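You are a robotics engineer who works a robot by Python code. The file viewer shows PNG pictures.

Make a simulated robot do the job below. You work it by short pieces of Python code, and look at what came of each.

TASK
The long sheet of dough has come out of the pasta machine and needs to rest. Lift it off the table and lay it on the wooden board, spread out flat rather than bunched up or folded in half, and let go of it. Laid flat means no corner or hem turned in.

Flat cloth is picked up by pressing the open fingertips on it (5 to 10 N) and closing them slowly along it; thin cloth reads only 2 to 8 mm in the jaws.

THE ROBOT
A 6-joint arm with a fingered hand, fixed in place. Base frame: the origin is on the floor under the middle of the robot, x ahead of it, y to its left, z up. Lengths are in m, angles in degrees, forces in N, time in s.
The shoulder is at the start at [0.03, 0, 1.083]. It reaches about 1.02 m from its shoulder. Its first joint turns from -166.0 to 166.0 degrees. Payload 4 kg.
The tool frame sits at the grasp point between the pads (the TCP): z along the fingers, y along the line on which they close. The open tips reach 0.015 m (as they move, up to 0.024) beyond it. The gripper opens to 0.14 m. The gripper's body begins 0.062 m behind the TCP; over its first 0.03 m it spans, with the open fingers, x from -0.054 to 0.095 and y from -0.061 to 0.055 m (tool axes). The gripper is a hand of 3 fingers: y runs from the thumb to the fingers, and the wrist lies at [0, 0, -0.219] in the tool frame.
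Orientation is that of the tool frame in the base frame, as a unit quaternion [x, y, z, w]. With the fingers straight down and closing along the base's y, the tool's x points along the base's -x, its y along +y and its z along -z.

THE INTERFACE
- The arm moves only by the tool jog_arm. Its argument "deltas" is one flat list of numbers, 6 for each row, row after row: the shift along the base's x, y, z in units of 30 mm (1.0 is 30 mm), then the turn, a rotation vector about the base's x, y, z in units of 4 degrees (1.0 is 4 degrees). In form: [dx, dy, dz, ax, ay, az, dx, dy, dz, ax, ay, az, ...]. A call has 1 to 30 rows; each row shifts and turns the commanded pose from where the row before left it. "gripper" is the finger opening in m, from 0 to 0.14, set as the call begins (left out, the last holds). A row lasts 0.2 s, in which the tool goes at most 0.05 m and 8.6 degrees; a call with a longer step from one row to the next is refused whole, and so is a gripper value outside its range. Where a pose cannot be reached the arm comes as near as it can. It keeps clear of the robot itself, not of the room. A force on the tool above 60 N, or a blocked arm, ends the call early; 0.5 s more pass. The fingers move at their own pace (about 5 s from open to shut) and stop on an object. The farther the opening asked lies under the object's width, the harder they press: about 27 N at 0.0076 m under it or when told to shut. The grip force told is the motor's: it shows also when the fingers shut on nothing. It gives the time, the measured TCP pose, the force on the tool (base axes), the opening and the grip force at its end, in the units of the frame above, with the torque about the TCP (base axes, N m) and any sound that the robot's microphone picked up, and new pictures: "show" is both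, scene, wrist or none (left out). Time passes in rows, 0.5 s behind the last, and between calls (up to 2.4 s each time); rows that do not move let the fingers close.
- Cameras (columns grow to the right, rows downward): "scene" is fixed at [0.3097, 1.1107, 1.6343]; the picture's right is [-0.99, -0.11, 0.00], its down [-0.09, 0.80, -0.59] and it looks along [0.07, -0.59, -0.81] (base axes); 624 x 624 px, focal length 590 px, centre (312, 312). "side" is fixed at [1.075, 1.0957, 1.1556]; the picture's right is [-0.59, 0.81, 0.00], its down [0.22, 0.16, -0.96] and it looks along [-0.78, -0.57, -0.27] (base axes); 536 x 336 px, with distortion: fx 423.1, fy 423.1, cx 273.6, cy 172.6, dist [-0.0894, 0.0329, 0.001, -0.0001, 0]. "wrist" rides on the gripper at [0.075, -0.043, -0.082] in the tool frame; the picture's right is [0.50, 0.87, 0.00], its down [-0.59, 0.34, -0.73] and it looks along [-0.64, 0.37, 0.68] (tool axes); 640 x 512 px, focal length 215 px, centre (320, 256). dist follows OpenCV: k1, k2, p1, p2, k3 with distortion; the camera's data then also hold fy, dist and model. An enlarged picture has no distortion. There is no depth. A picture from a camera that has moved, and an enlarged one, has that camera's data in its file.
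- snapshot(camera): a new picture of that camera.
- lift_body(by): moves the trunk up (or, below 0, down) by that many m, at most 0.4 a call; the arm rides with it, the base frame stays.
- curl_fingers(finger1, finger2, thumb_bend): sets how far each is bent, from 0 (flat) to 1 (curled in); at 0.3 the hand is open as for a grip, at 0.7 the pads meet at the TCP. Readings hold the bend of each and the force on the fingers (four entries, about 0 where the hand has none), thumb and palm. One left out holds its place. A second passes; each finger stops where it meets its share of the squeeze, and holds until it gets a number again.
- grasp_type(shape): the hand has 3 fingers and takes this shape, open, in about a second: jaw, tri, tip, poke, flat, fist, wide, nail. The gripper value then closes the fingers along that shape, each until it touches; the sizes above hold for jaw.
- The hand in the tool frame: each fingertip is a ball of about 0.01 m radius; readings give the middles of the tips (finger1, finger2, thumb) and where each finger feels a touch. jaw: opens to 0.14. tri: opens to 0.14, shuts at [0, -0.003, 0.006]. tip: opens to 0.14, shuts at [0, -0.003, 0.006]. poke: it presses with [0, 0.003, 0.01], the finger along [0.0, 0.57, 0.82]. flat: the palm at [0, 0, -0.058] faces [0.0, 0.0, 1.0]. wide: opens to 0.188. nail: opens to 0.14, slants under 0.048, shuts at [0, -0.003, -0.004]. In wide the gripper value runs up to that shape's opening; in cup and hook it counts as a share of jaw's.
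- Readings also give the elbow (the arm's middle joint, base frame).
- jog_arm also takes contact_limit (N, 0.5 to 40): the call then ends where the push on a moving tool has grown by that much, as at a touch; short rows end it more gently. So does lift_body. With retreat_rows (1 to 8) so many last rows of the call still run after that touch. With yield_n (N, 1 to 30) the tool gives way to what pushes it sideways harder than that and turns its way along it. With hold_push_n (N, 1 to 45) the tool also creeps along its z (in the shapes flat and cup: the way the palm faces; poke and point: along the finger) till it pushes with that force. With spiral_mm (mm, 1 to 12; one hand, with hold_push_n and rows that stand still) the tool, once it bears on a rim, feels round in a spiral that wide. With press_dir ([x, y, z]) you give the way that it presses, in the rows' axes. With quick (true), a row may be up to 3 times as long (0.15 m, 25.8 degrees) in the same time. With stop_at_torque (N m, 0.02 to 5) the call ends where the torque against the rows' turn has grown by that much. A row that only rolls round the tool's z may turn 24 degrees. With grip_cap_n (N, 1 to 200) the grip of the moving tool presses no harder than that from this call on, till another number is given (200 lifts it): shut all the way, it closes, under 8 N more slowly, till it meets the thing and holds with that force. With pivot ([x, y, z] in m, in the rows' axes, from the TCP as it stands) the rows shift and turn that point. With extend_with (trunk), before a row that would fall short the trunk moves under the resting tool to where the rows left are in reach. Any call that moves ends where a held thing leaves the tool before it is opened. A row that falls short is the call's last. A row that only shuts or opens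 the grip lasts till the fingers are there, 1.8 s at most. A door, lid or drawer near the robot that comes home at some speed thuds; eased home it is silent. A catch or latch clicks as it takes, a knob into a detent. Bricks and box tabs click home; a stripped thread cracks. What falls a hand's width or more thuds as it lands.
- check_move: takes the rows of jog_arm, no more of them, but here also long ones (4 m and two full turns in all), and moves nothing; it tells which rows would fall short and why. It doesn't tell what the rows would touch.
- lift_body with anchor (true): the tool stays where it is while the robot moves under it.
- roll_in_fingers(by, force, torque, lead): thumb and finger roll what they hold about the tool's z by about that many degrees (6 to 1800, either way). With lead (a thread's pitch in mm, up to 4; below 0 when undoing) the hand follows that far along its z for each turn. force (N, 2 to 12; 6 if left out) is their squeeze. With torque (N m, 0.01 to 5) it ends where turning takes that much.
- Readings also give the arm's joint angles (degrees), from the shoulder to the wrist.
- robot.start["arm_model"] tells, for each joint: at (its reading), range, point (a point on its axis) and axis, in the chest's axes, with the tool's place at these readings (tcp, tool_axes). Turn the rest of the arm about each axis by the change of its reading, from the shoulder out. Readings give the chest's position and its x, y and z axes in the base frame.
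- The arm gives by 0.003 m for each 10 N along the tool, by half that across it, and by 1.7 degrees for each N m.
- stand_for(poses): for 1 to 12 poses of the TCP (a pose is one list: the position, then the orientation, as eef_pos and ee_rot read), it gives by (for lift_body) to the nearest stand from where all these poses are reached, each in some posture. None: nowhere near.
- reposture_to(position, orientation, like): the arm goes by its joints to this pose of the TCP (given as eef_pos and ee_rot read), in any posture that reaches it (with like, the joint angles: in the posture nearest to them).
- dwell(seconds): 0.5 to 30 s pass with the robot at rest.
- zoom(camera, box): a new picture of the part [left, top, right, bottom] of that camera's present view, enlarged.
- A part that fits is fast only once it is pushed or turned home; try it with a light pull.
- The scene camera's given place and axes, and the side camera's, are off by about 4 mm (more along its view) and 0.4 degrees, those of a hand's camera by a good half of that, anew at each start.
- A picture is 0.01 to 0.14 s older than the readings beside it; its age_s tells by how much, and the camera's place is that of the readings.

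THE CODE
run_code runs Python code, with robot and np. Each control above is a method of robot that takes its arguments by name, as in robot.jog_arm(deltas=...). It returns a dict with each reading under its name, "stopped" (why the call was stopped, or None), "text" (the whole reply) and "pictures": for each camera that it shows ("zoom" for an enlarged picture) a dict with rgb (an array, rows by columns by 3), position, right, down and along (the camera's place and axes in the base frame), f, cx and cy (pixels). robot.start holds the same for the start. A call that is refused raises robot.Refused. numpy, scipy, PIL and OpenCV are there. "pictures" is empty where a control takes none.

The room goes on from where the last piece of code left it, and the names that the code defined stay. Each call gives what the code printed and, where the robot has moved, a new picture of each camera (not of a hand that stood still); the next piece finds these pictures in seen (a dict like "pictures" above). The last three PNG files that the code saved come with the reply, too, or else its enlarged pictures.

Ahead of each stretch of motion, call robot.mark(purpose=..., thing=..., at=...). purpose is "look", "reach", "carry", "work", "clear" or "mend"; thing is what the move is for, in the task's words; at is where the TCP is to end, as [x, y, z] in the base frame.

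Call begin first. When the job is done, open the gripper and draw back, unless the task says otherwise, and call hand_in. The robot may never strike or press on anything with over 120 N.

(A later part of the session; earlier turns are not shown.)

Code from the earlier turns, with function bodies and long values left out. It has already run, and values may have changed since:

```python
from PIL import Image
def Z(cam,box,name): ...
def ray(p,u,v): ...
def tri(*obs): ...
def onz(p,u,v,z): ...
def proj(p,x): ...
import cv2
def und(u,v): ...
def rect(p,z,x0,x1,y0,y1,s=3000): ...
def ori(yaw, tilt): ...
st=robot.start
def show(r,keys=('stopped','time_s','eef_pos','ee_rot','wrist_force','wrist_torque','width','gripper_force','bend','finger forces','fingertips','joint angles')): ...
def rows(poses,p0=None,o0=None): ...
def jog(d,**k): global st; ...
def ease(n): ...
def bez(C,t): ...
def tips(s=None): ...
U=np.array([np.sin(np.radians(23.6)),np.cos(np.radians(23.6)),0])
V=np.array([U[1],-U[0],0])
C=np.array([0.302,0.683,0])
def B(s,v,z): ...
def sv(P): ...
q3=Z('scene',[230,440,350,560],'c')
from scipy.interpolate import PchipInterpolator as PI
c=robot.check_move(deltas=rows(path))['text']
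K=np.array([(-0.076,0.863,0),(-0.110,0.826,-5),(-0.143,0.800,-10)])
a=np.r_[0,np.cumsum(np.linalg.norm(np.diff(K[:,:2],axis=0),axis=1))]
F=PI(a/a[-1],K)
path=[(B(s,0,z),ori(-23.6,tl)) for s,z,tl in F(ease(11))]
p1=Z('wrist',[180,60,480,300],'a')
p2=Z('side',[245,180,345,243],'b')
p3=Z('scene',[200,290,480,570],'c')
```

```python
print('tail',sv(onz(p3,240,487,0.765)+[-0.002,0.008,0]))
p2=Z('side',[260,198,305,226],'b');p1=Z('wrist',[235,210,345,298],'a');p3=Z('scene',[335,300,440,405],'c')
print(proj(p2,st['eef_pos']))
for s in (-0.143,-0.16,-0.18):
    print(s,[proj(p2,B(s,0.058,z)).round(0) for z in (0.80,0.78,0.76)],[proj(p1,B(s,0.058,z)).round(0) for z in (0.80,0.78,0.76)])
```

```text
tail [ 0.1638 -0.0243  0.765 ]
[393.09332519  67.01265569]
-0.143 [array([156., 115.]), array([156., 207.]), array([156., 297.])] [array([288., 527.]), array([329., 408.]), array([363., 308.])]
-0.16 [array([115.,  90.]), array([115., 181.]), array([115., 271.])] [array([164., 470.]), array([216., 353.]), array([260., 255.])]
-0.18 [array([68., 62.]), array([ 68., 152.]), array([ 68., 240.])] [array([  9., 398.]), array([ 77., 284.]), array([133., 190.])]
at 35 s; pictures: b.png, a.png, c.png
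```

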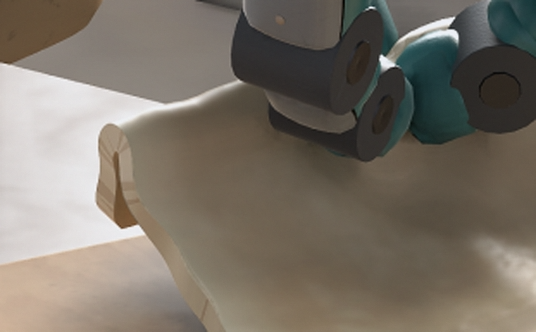

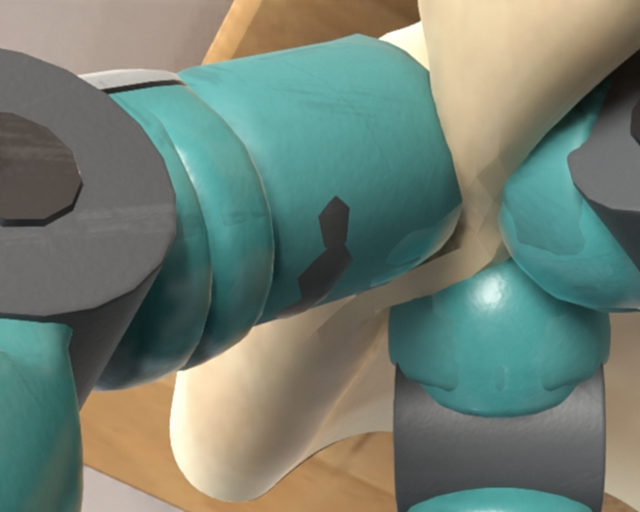

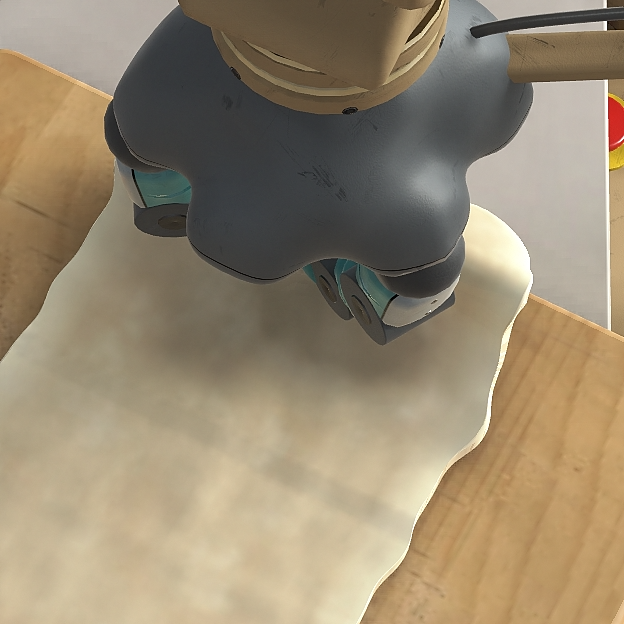

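```python
K=np.array([(-0.1435,0.7997,-10),(-0.141,0.790,-15),(-0.136,0.7835,-17),(-0.129,0.7795,-17)])
a=np.r_[0,np.cumsum(np.linalg.norm(np.diff(K[:,:2],axis=0),axis=1))];F=PI(a/a[-1],K)
path=[(B(s,0,z),ori(-23.6,tl)) for s,z,tl in F(ease(9))]
robot.mark(purpose='carry',thing='sheet of dough',at=list(B(-0.129,0,0.7795)))
jog(rows(path),contact_limit=5);show(st);print(tips().round(4))
p1=Z('wrist',[180,80,480,320],'a');p2=Z('side',[255,190,345,246],'b');p3=Z('scene',[200,290,480,570],'c')
```

```text
stopped None
time_s 37.0
eef_pos [0.2506, 0.5643, 0.7794]
ee_rot [0.202, 0.968, -0.145, -0.029]
wrist_force [-0.4, -1.8, 2.3]
wrist_torque [0.0, 0.02, 0.02]
width 0.021
gripper_force 26.7
bend [0.76, 0.75, 0.63]
finger forces [0.0, 0.0, 0.1, 0.1, 0.1, 0.0]
fingertips [[0.01, 0.0052, 0.0002], [-0.01, 0.0063, 0.0004], [0.0006, -0.0155, 0.0017]]
joint angles [-68.5, 66.3, 0.0, 135.5, 0.4, 107.0, 2.1]
[[0.2434 0.5728 0.7777]
 [0.2621 0.5657 0.7772]
 [0.2439 0.5505 0.7823]]
at 37 s; pictures: scene, wrist, side, a.png, b.png, c.png
```

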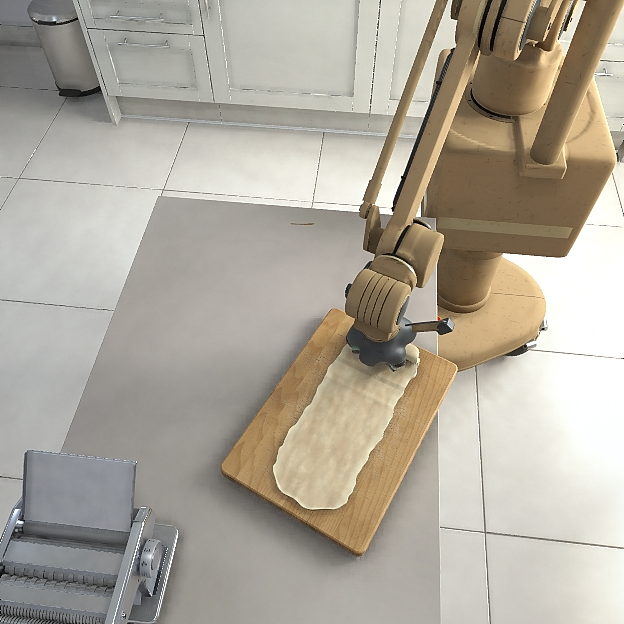

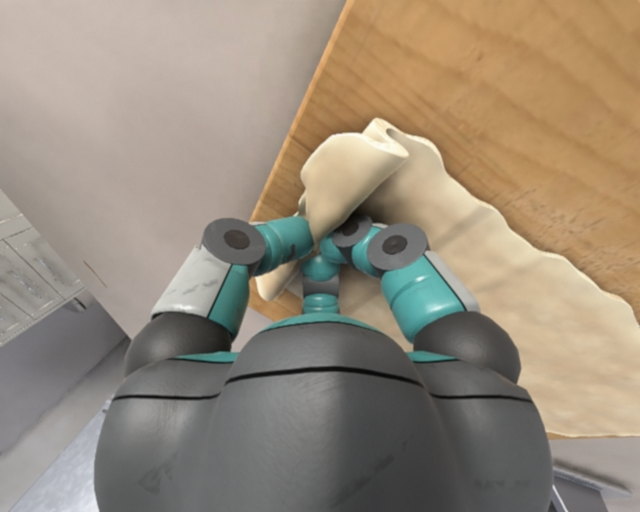

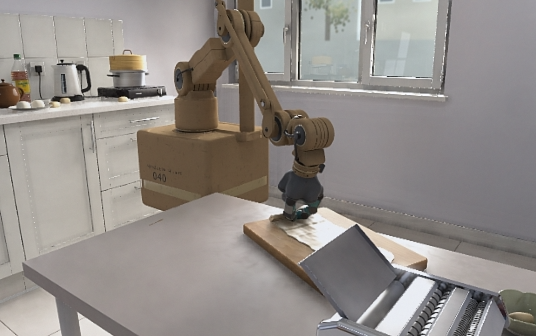

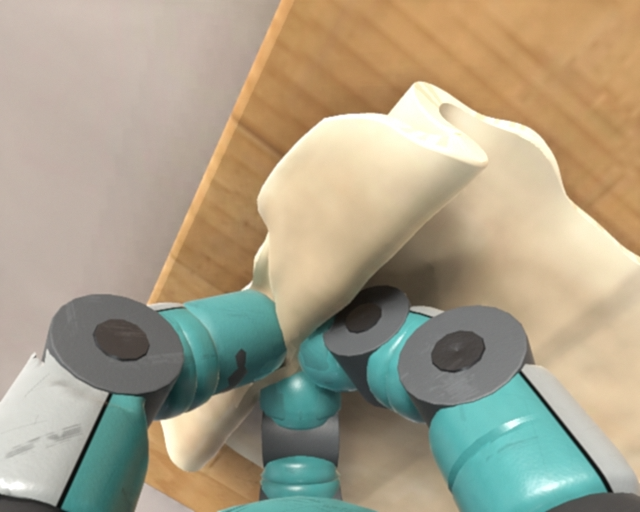

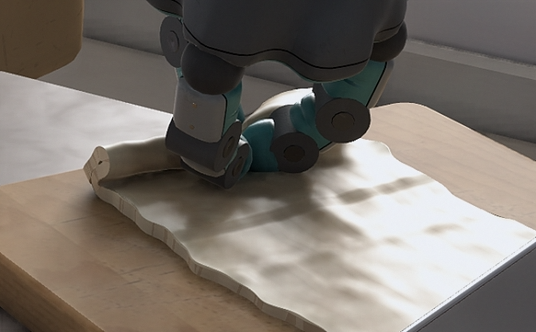

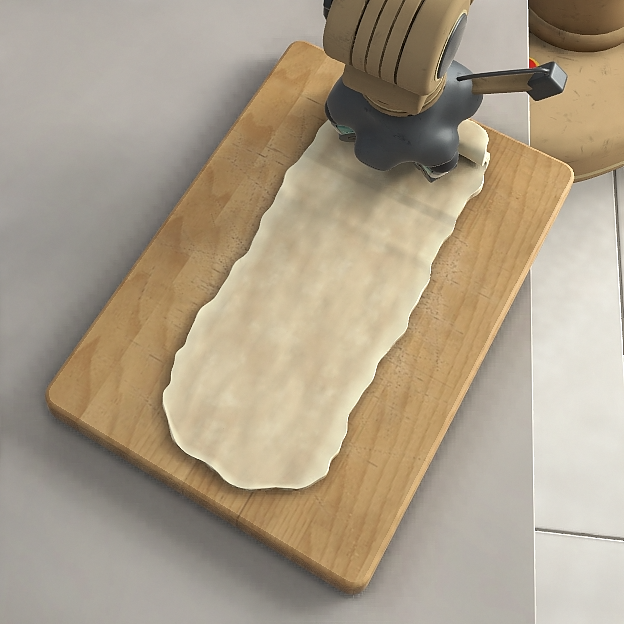

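```python
p2=Z('side',[262,205,302,230],'b');p1=Z('wrist',[270,150,380,238],'a');p3=Z('scene',[380,330,440,390],'c')
for uv in [(255,275),(262,235),(260,200),(325,118),(420,82)]:
    print(uv,[sv(onz(seen['wrist'],180+uv[0]*300/640,80+uv[1]*300/640,z)) for z in (0.765,0.775)])
print([sv(onz(seen['wrist'],*uv,0.76)) for uv in [(347,0),(251,218)]],[sv(t) for t in tips()],sv(seen['wrist']['position']))
```

```text
(255, 275) [array([-0.1524, -0.0048,  0.765 ]), array([-0.1518, -0.0114,  0.775 ])]
(262, 235) [array([-0.156, -0.016,  0.765]), array([-0.1552, -0.0215,  0.775 ])]
(260, 200) [array([-0.1606, -0.0235,  0.765 ]), array([-0.1593, -0.0282,  0.775 ])]
(325, 118) [array([-0.1569, -0.047 ,  0.765 ]), array([-0.1559, -0.0496,  0.775 ])]
(420, 82) [array([-0.1445, -0.0626,  0.765 ]), array([-0.1448, -0.0637,  0.775 ])]
[array([-0.1757, -0.0832,  0.76  ]), array([-0.1768,  0.026 ,  0.76  ])] [array([-0.1244, -0.0096,  0.7777]), array([-0.1234,  0.0104,  0.7772]), array([-0.1447, -0.0002,  0.7823])] [-0.1471 -0.0743  0.8723]
at 37 s; pictures: b.png, a.png, c.png
```

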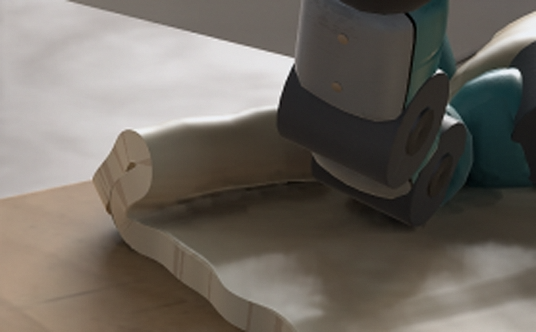

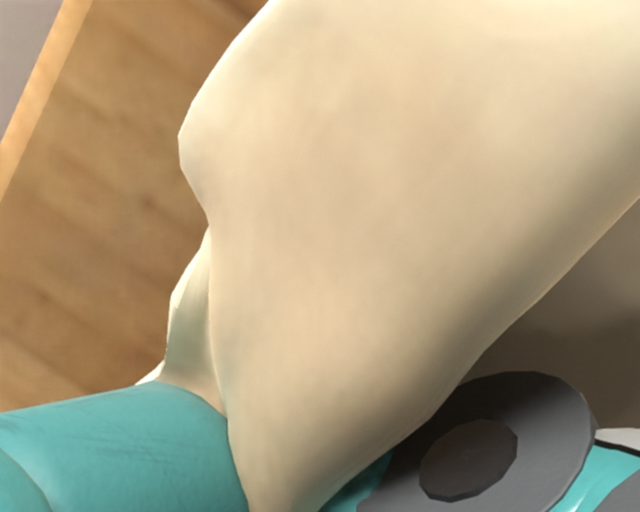

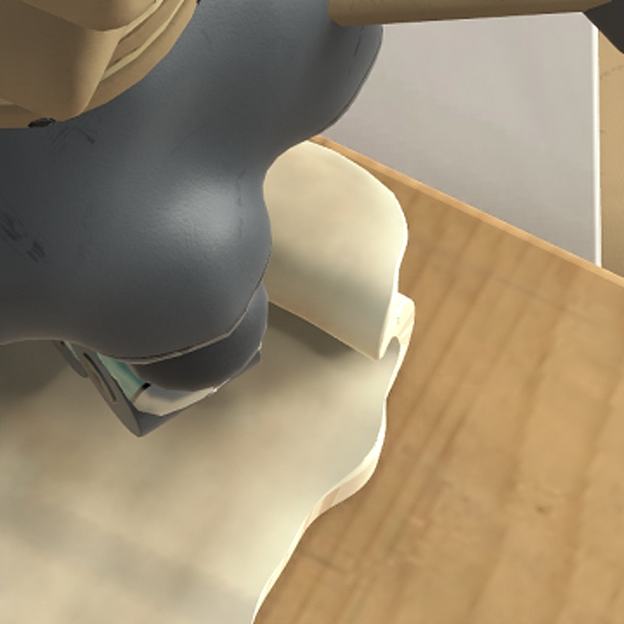

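```python
K=np.array([(-0.129,0.7794,-17),(-0.135,0.780,-8),(-0.139,0.777,0)])
F=PI([0,0.5,1],K)
path=[(B(s,0,z),ori(-23.6,tl)) for s,z,tl in F(ease(7))]
robot.mark(purpose='carry',thing='sheet of dough',at=list(B(-0.139,0,0.777)))
jog(rows(path),contact_limit=6);show(st);print([sv(t) for t in tips()])
p1=Z('wrist',[180,80,480,320],'a');p2=Z('side',[255,195,325,239],'b');p3=Z('scene',[335,300,440,405],'c')
```

```text
stopped stopped in row 7: the force on the tool changed by as much as was asked; the commanded pose now lies on the row's line, as far along as the tool got
time_s 39.2
eef_pos [0.2464, 0.556, 0.7797]
ee_rot [0.205, 0.979, -0.004, -0.001]
wrist_force [-0.8, 0.0, 2.4]
wrist_torque [-0.01, 0.04, -0.01]
width 0.0211
gripper_force 26.9
bend [0.75, 0.75, 0.63]
finger forces [0.1, 0.0, 0.1, 0.1, 0.1, 0.0]
fingertips [[0.0087, 0.0052, 0.0006], [-0.01, 0.0063, 0.0004], [0.0006, -0.0155, 0.0017]]
joint angles [-68.7, 57.9, 0.0, 145.4, 0.1, 90.5, 2.4]
[array([-0.1334, -0.0088,  0.7791]), array([-0.1324,  0.0099,  0.7792]), array([-0.1542, -0.0007,  0.7781])]
at 39 s; pictures: scene, wrist, side, a.png, b.png, c.png
```

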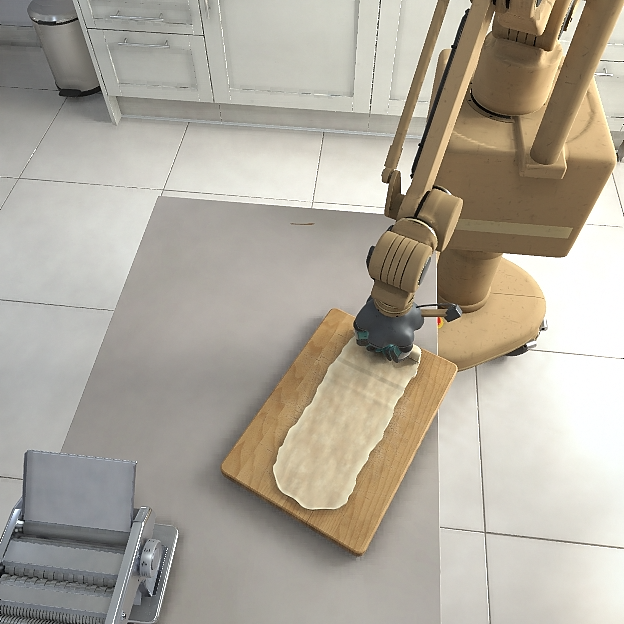

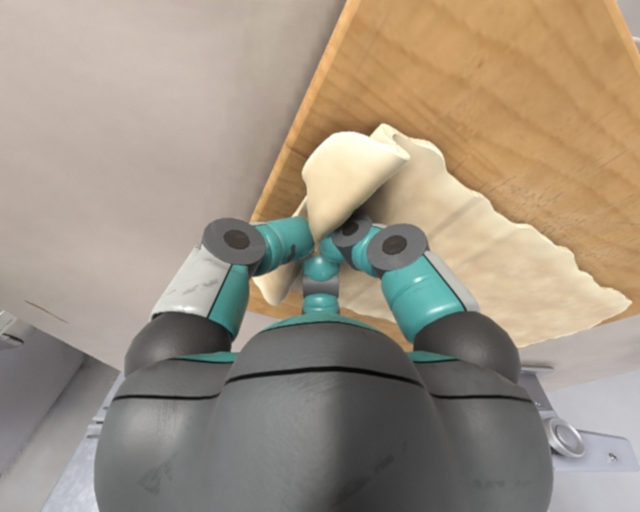

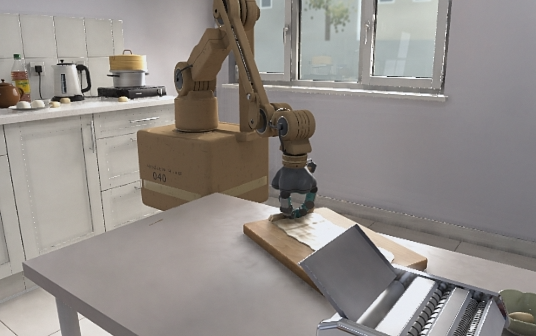

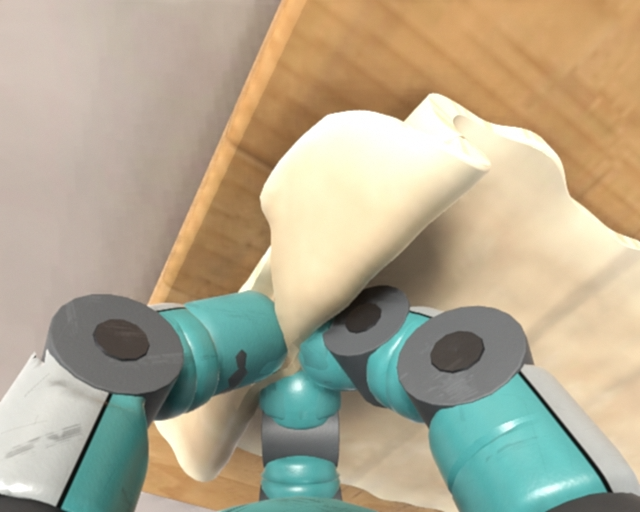

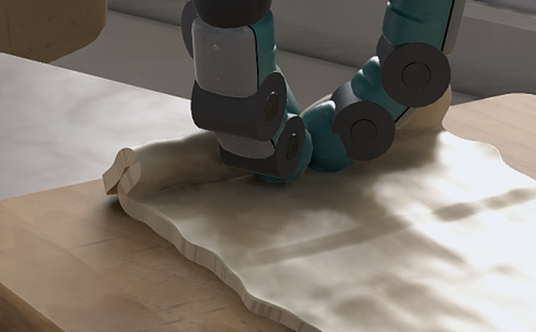

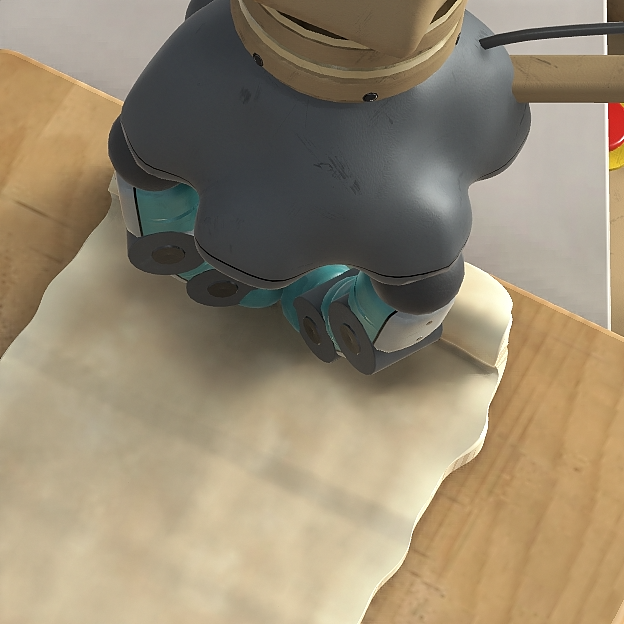

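```python
robot.mark(purpose='work',thing='sheet of dough',at=list(B(-0.143,0,0.782)))
step=(-U*0.004+[0,0,0.002])/4/0.03
jog([float(x) for x in list(step)+[0,0,0]]*4+[0]*6,gripper=0.044,hold_push_n=4);show(st);print([sv(t) for t in tips()])
p1=Z('wrist',[180,60,480,300],'a');p2=Z('side',[255,195,325,239],'b');p3=Z('scene',[335,300,440,405],'c')
```

```text
stopped None
time_s 40.7
eef_pos [0.246, 0.5545, 0.7809]
ee_rot [0.205, 0.979, -0.004, -0.002]
wrist_force [1.2, -0.4, 0.0]
wrist_torque [-0.04, 0.02, -0.01]
width 0.0415
gripper_force 0.0
bend [0.77, 0.78, 0.6]
finger forces [0.0, 0.0, 0.1, 0.0, 0.0, 0.0]
fingertips [[0.0127, 0.0071, -0.0047], [-0.0113, 0.0069, -0.0052], [0.0002, -0.0206, -0.0025]]
joint angles [-68.7, 57.6, 0.0, 145.8, 0.1, 90.5, 2.4]
[array([-0.133 , -0.0126,  0.7856]), array([-0.1332,  0.0114,  0.786 ]), array([-0.1607, -0.0001,  0.7836])]
at 41 s; pictures: scene, wrist, side, a.png, b.png, c.png
```

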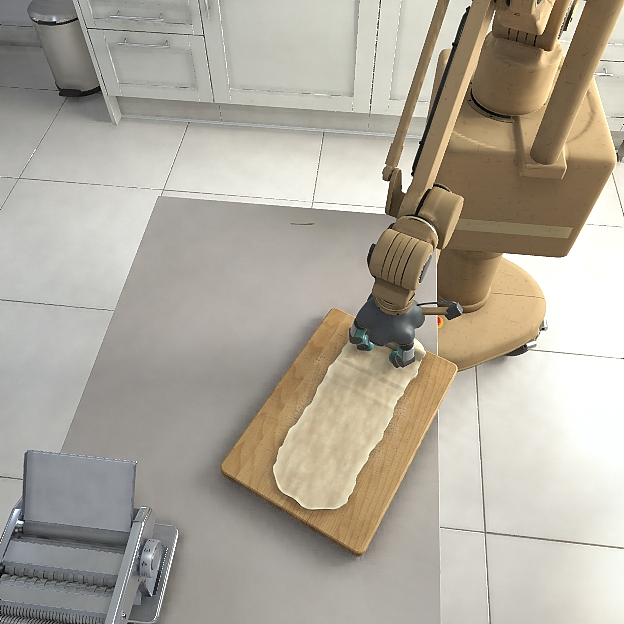

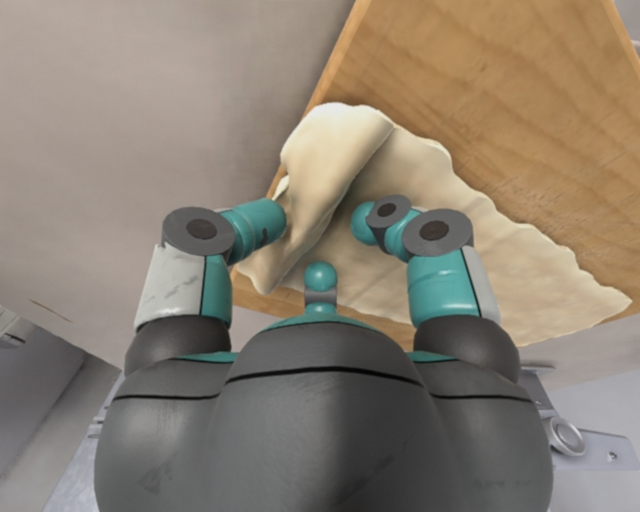

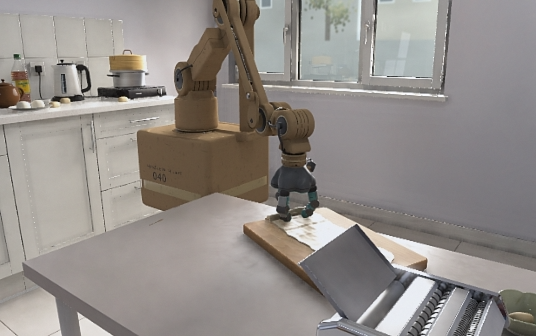

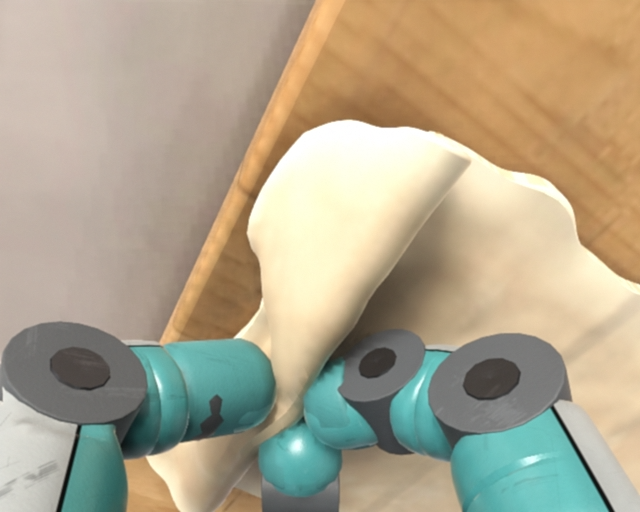

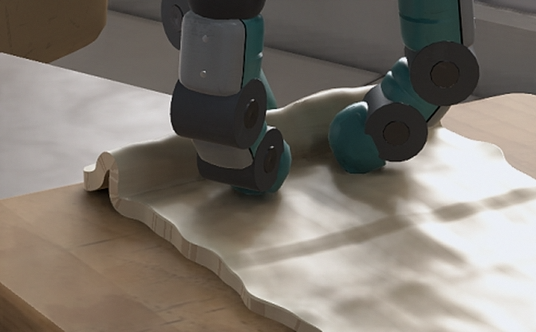

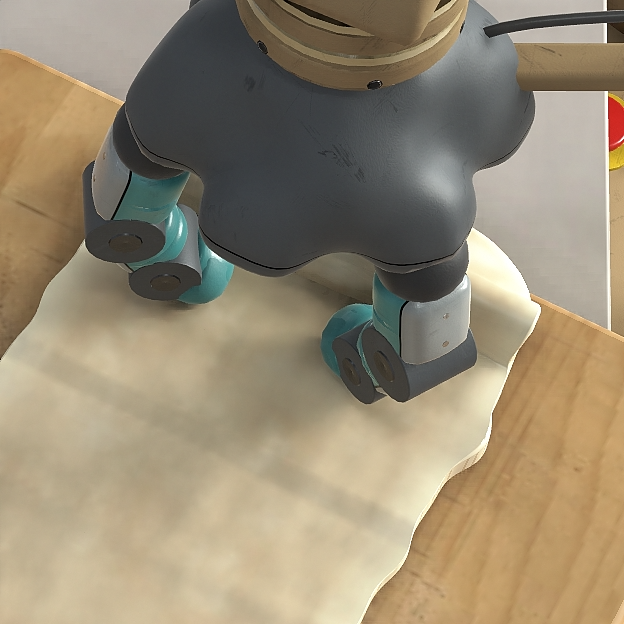

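```python
r=robot.snapshot(camera='wrist');print(r['text'])
print(robot.check_move(deltas=[0]*6)['text'])
p1=Z('wrist',[180,80,480,320],'a');p2=Z('side',[255,195,325,239],'b');p3=Z('scene',[335,300,440,405],'c')
```

```text
taken
every row is in reach
fingertips at the last pose, as now bent (base frame): [[0.228, 0.578, 0.775], [0.276, 0.557, 0.775], [0.233, 0.525, 0.775]]
at 41 s; pictures: scene, wrist, side, a.png, b.png, c.png
```

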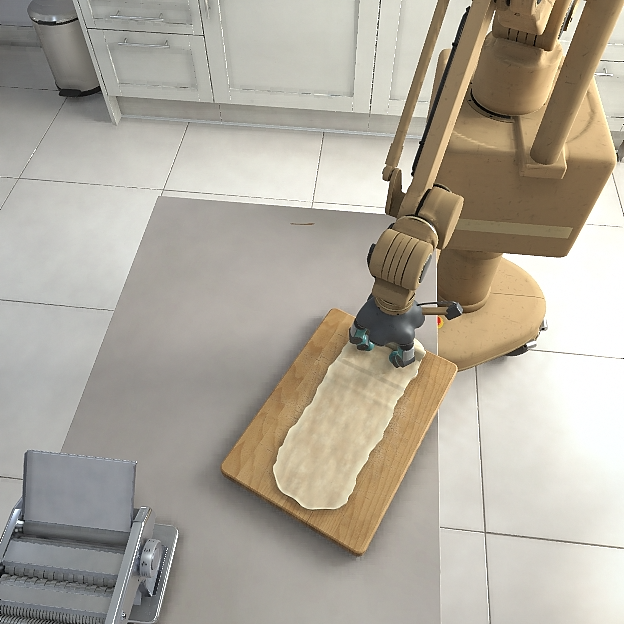

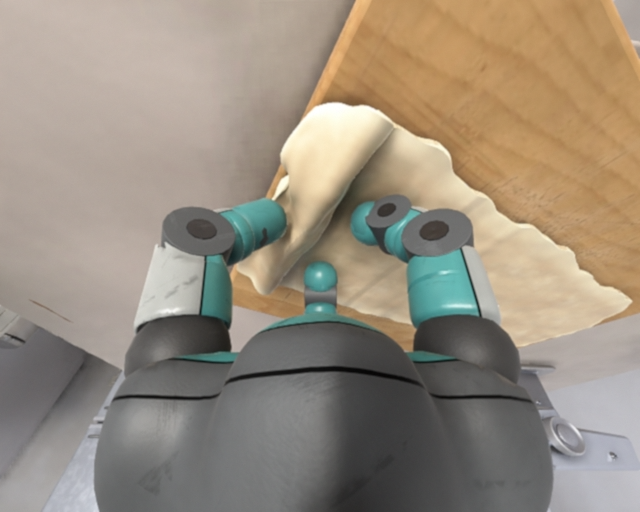

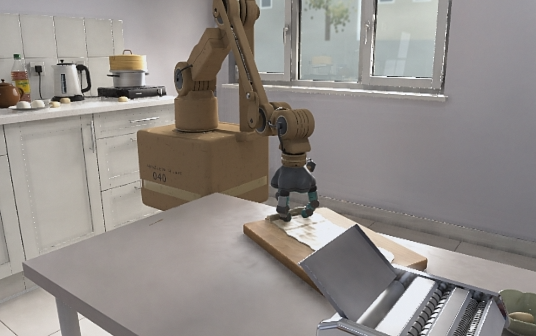

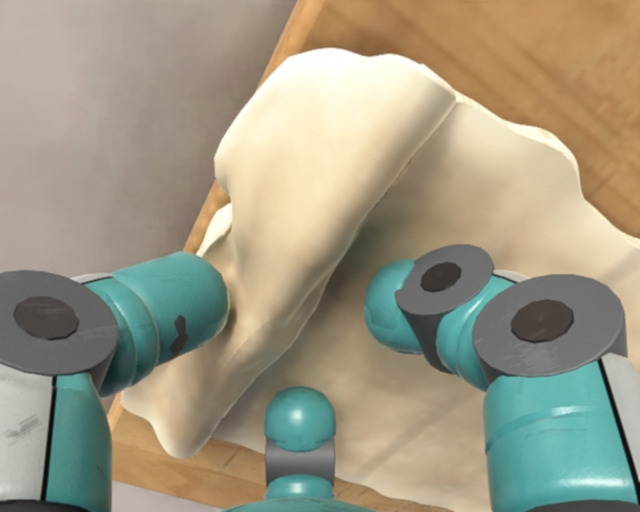

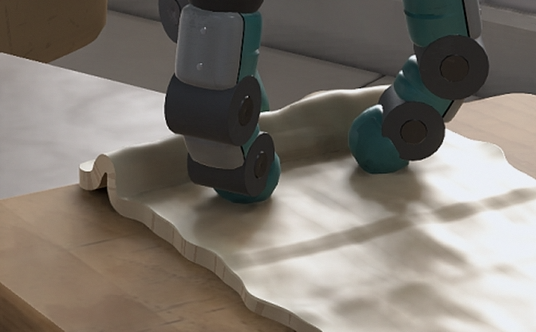

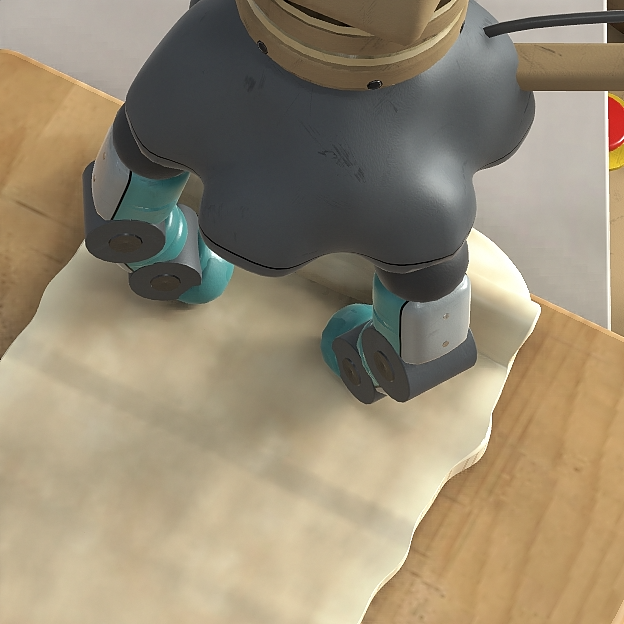

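```python
robot.mark(purpose='work',thing='sheet of dough',at=list(B(-0.125,0,0.783)))
d=[]
for w in (1.5,3,3,3,1.5): d+=[0,0,0]+list(-V*w/4)
for w in (0.001,0.002,0.0025,0.0025,0.002,0.0015,0.001): d+=list(U*w/0.03)+[0,0,0]
jog([float(x) for x in d],pivot=[float(x) for x in U*0.015+[0,0,-0.016]],hold_push_n=3.5,press_dir=[0,0,-1]);show(st);print([sv(t) for t in tips()])
p1=Z('wrist',[180,80,480,320],'a');p2=Z('side',[240,190,360,265],'b');p3=Z('scene',[200,290,480,570],'c')
```

```text
stopped None
time_s 44.0
eef_pos [0.2524, 0.5673, 0.7876]
ee_rot [0.204, 0.973, -0.108, -0.022]
wrist_force [-2.3, -2.2, 4.6]
wrist_torque [0.01, 0.04, 0.0]
width 0.0435
gripper_force 0.1
bend [0.57, 0.57, 0.58]
finger forces [0.0, 0.1, 0.0, 0.1, 0.0, 0.0]
fingertips [[0.0293, 0.0171, 0.0059], [-0.0279, 0.0155, 0.0058], [-0.0002, -0.0327, 0.005]]
joint angles [-68.5, 63.7, 0.0, 136.5, 0.4, 102.7, 2.3]
[array([-0.1105, -0.0284,  0.7781]), array([-0.1121,  0.0288,  0.7786]), array([-0.1589,  0.001 ,  0.7899])]
at 44 s; pictures: scene, wrist, side, a.png, b.png, c.png
```

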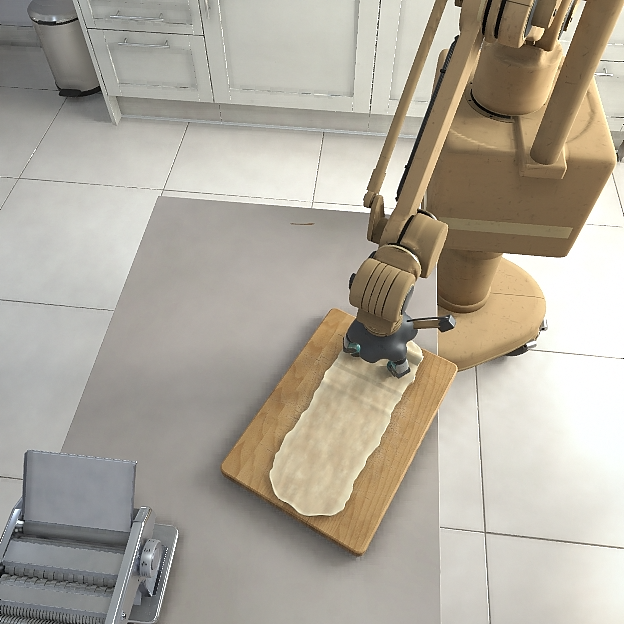

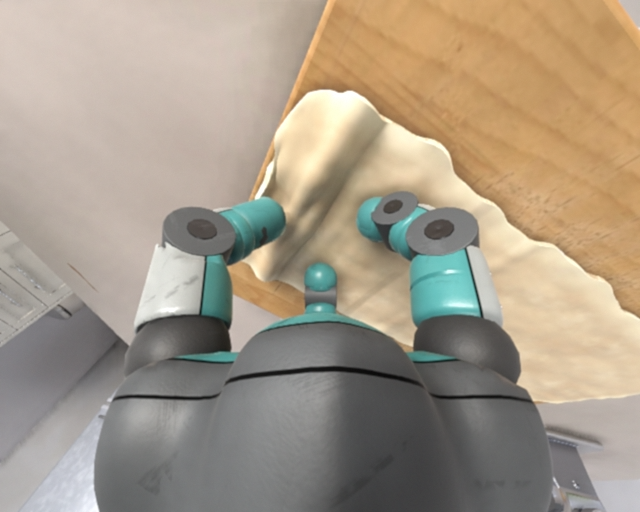

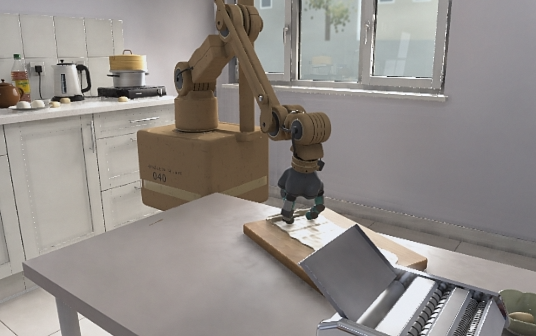

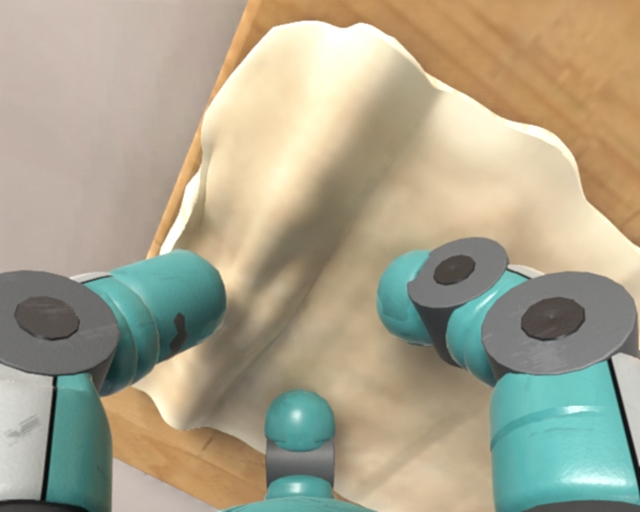

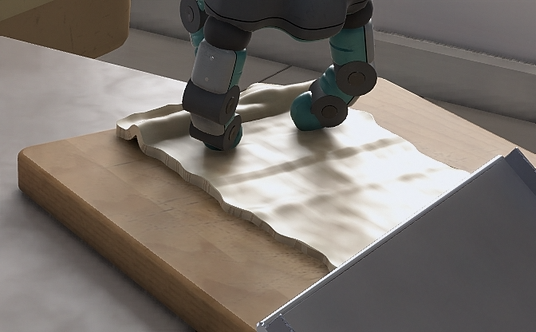

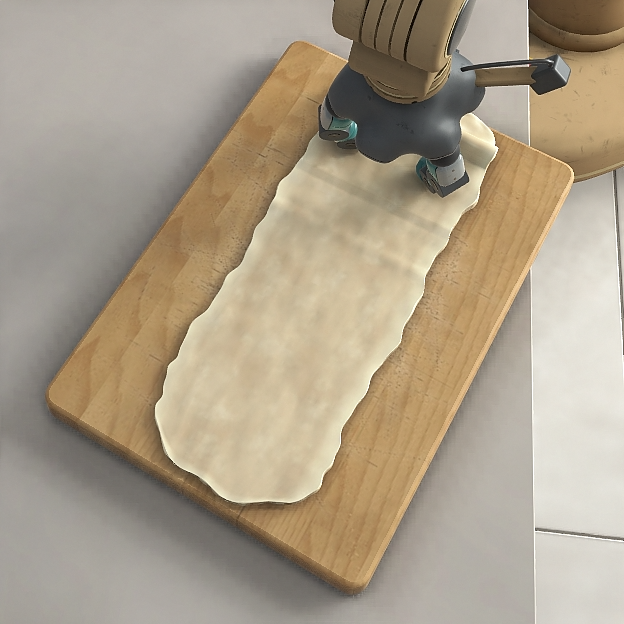

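```python
p2=Z('side',[260,203,305,231],'b');p3=Z('scene',[385,335,435,385],'c')
def rectB(p,z,s0,s1,v0,v1,k=4000):
    vs=np.arange(v1,v0,-1/k);ss=np.arange(s0,s1,1/k);Vv,Ss=np.meshgrid(vs,ss)
    d=C+Ss[...,None]*U+Vv[...,None]*V+[0,0,z]-p['position']
    Uu=p['cx']+p['f']*(d@p['right'])/(d@p['along']);W=p['cy']+p['f']*(d@p['down'])/(d@p['along'])
    im=cv2.remap(p['rgb'],Uu.astype('f4'),W.astype('f4'),cv2.INTER_CUBIC)
    for s in np.arange(np.ceil(s0*100)/100,s1,0.01):
        y=int((s-s0)*k);cv2.line(im,(0,y),(8,y),(255,0,0),1);cv2.putText(im,'%.2f'%s,(10,y+4),0,0.35,(255,0,0))
    for t in tips():
        a=sv(t);cv2.circle(im,(int((v1-a[1])*k),int((a[0]-s0)*k)),int(0.01*k),(0,0,255),1)
    return im
Image.fromarray(rectB(p1,0.77,-0.19,-0.08,-0.09,0.09)).save('a.png')
for s in (-0.14,-0.155,-0.17): print(s,[proj(p2,B(s,0.062,z)).round(0) for z in (0.783,0.773,0.763)])
```

```text
-0.14 [array([147., 142.]), array([147., 187.]), array([147., 233.])]
-0.155 [array([111., 119.]), array([111., 164.]), array([111., 209.])]
-0.17 [array([75., 97.]), array([ 75., 142.]), array([ 76., 186.])]
at 44 s; pictures: b.png, c.png, a.png
```

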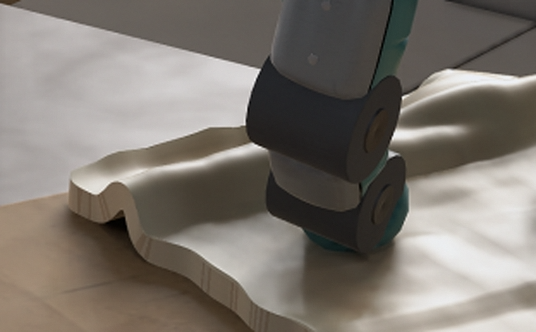

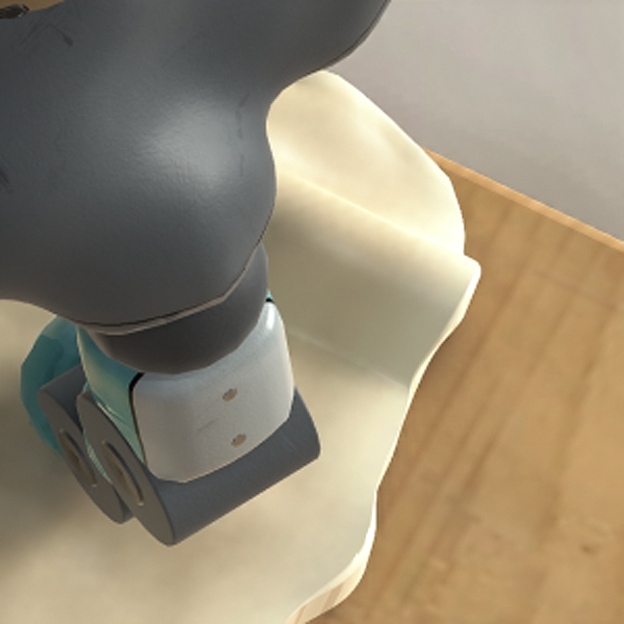

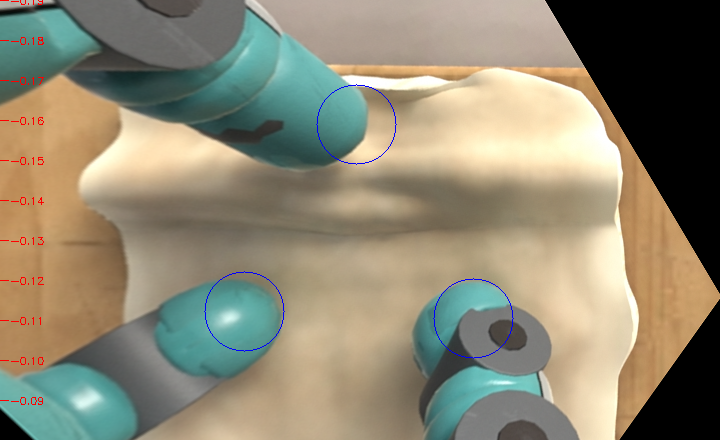

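```python
robot.mark(purpose='work',thing='sheet of dough',at=list(B(-0.131,0,0.783)))
T=tips();piv=(T[0]+T[1])/2+[0,0,-0.01]-np.array(st['eef_pos'])
d=[]
for w in (1.5,3,3.3,2.7,1.7,0.8): d+=[0,0,0]+list(V*w/4)
jog([float(x) for x in d],pivot=[float(x) for x in piv],hold_push_n=6,press_dir=[0,0,-1]);show(st);print([sv(t) for t in tips()],np.array(st['wrist_torque'])@V)
p1=Z('wrist',[180,80,480,320],'a');p2=Z('side',[260,203,305,231],'b')
```

```text
stopped None
time_s 45.7
eef_pos [0.2513, 0.5647, 0.7831]
ee_rot [0.206, 0.978, 0.004, -0.001]
wrist_force [-1.5, -0.9, 5.5]
wrist_torque [-0.02, 0.0, 0.0]
width 0.0435
gripper_force 0.0
bend [0.57, 0.56, 0.58]
finger forces [0.1, 0.0, 0.0, 0.0, 0.1, 0.0]
fingertips [[0.0279, 0.0161, 0.0064], [-0.0294, 0.0174, 0.0057], [-0.0001, -0.0321, 0.0056]]
joint angles [-68.6, 58.0, 0.0, 144.4, 0.2, 89.5, 2.4]
[array([-0.1125, -0.027 ,  0.7769]), array([-0.1114,  0.0303,  0.7774]), array([-0.1608,  0.0009,  0.7773])] -0.018327254591244794
at 46 s; pictures: scene, wrist, side, a.png, b.png
```

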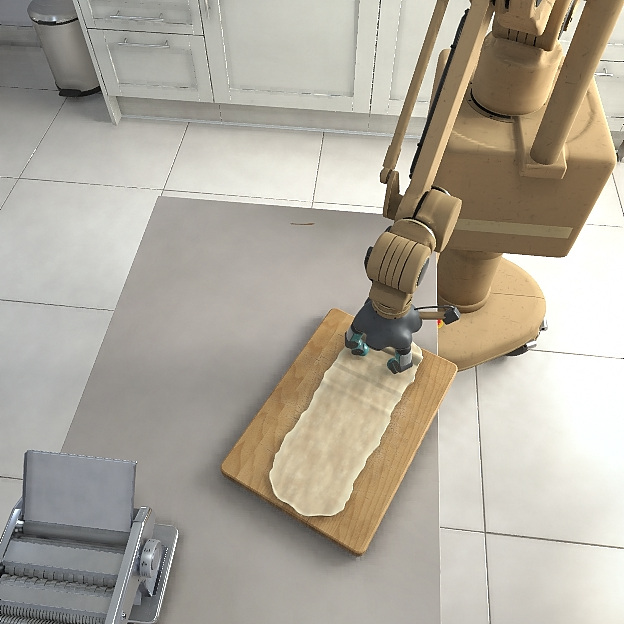

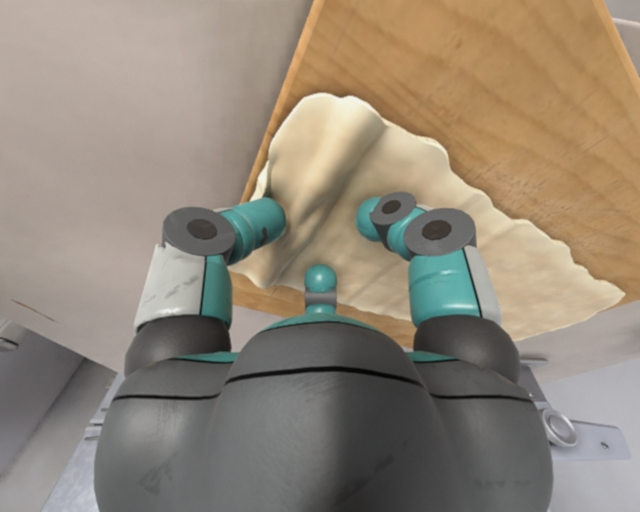

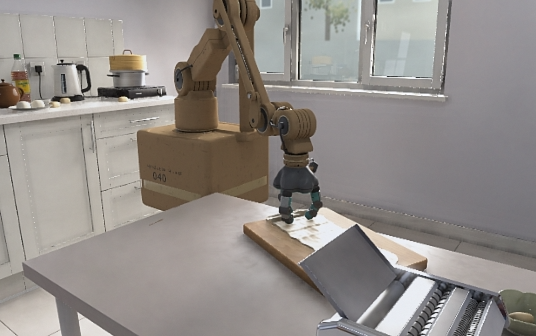

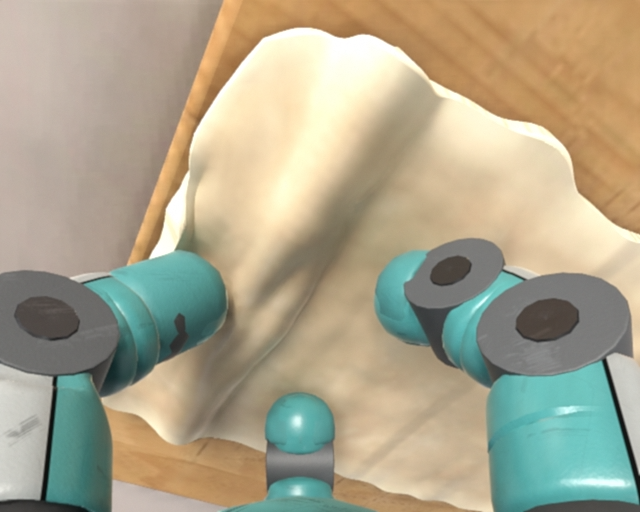

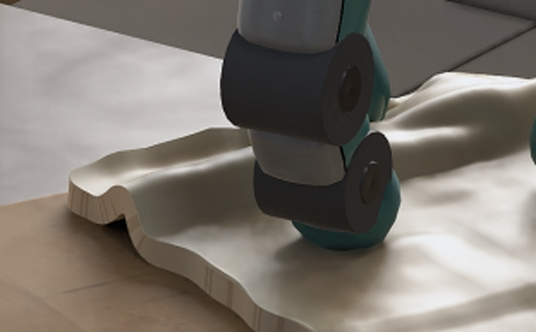

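```python
d=(list(-U*0.001/0.03)+[0,0,0])*3+[0]*6*4
jog([float(x) for x in d],gripper=0.056,hold_push_n=6,press_dir=[0,0,-1]);show(st);print([sv(t) for t in tips()],np.array(st['wrist_torque'])@V)
p1=Z('wrist',[180,80,480,320],'a');p2=Z('side',[260,203,305,231],'b');p3=Z('scene',[200,290,480,570],'c')
```

```text
stopped None
time_s 49.0
eef_pos [0.2508, 0.5621, 0.7835]
ee_rot [0.206, 0.978, 0.004, -0.001]
wrist_force [-0.2, 1.3, 6.2]
wrist_torque [-0.08, 0.06, -0.02]
width 0.0563
gripper_force 0.0
bend [0.53, 0.53, 0.54]
finger forces [0.0, 0.0, 0.1, 0.0, 0.0, 0.1]
fingertips [[0.0338, 0.0197, 0.0066], [-0.0347, 0.0196, 0.0059], [0.0004, -0.0403, 0.0057]]
joint angles [-68.6, 57.8, 0.0, 144.7, 0.2, 89.6, 2.4]
[array([-0.1114, -0.0323,  0.7772]), array([-0.1118,  0.0362,  0.7776]), array([-0.1715,  0.0009,  0.7775])] -0.09732996031839287
at 49 s; pictures: scene, wrist, side, a.png, b.png, c.png
```

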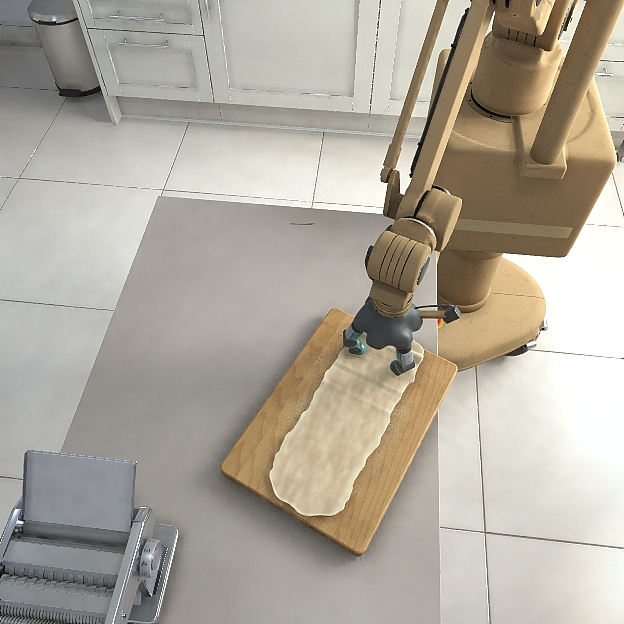

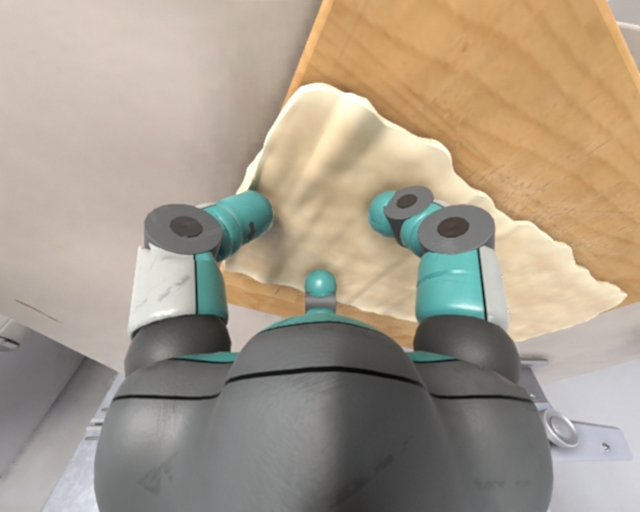

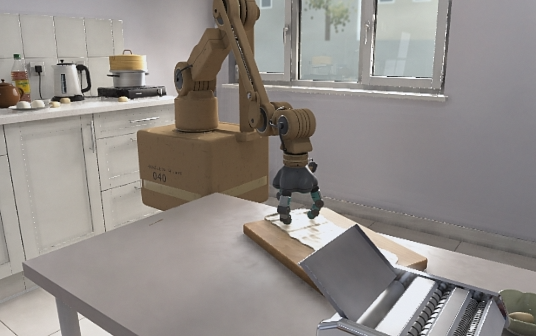

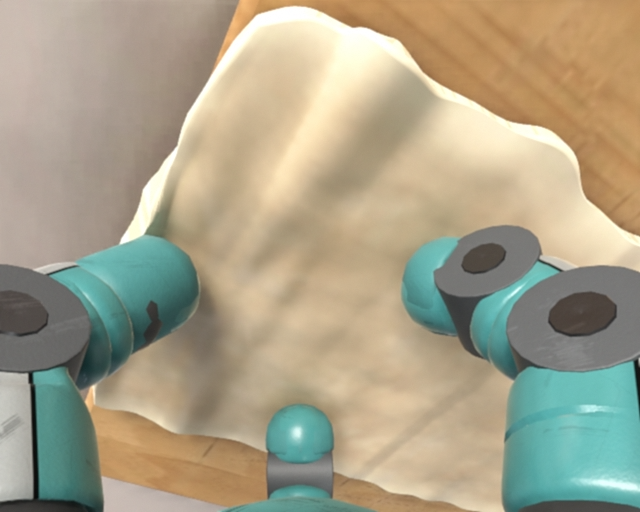

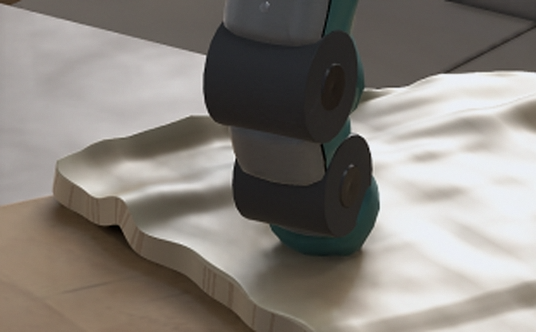

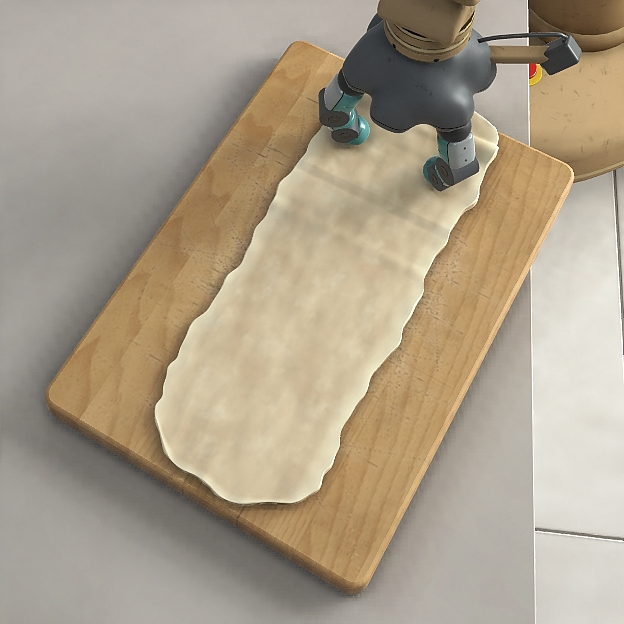

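```python
P0=np.array(st['eef_pos']);goal=P0+[0,0,0.05]
robot.mark(purpose='clear',thing='sheet of dough',at=list(goal))
jog(rows([(P0+(goal-P0)*t,ori(-23.6,0)) for t in ease(6)]));show(st)
p1=Z('wrist',[200,40,500,280],'a');p2=Z('side',[240,190,360,265],'b');p3=Z('side',[260,203,305,231],'c')
```

```text
stopped None
time_s 50.7
eef_pos [0.2485, 0.5612, 0.8309]
ee_rot [0.202, 0.979, -0.001, 0.001]
wrist_force [0.3, -0.1, 0.2]
wrist_torque [-0.01, 0.0, -0.03]
width 0.0566
gripper_force 0.0
bend [0.54, 0.54, 0.53]
finger forces [0.0, 0.0, 0.0, 0.0, 0.0, 0.1]
fingertips [[0.0335, 0.0187, 0.0056], [-0.0332, 0.0186, 0.0063], [0.0002, -0.0376, 0.0049]]
joint angles [-68.7, 52.0, 0.0, 139.8, -0.1, 90.0, 2.1]
at 51 s; pictures: scene, wrist, side, a.png, b.png, c.png
```

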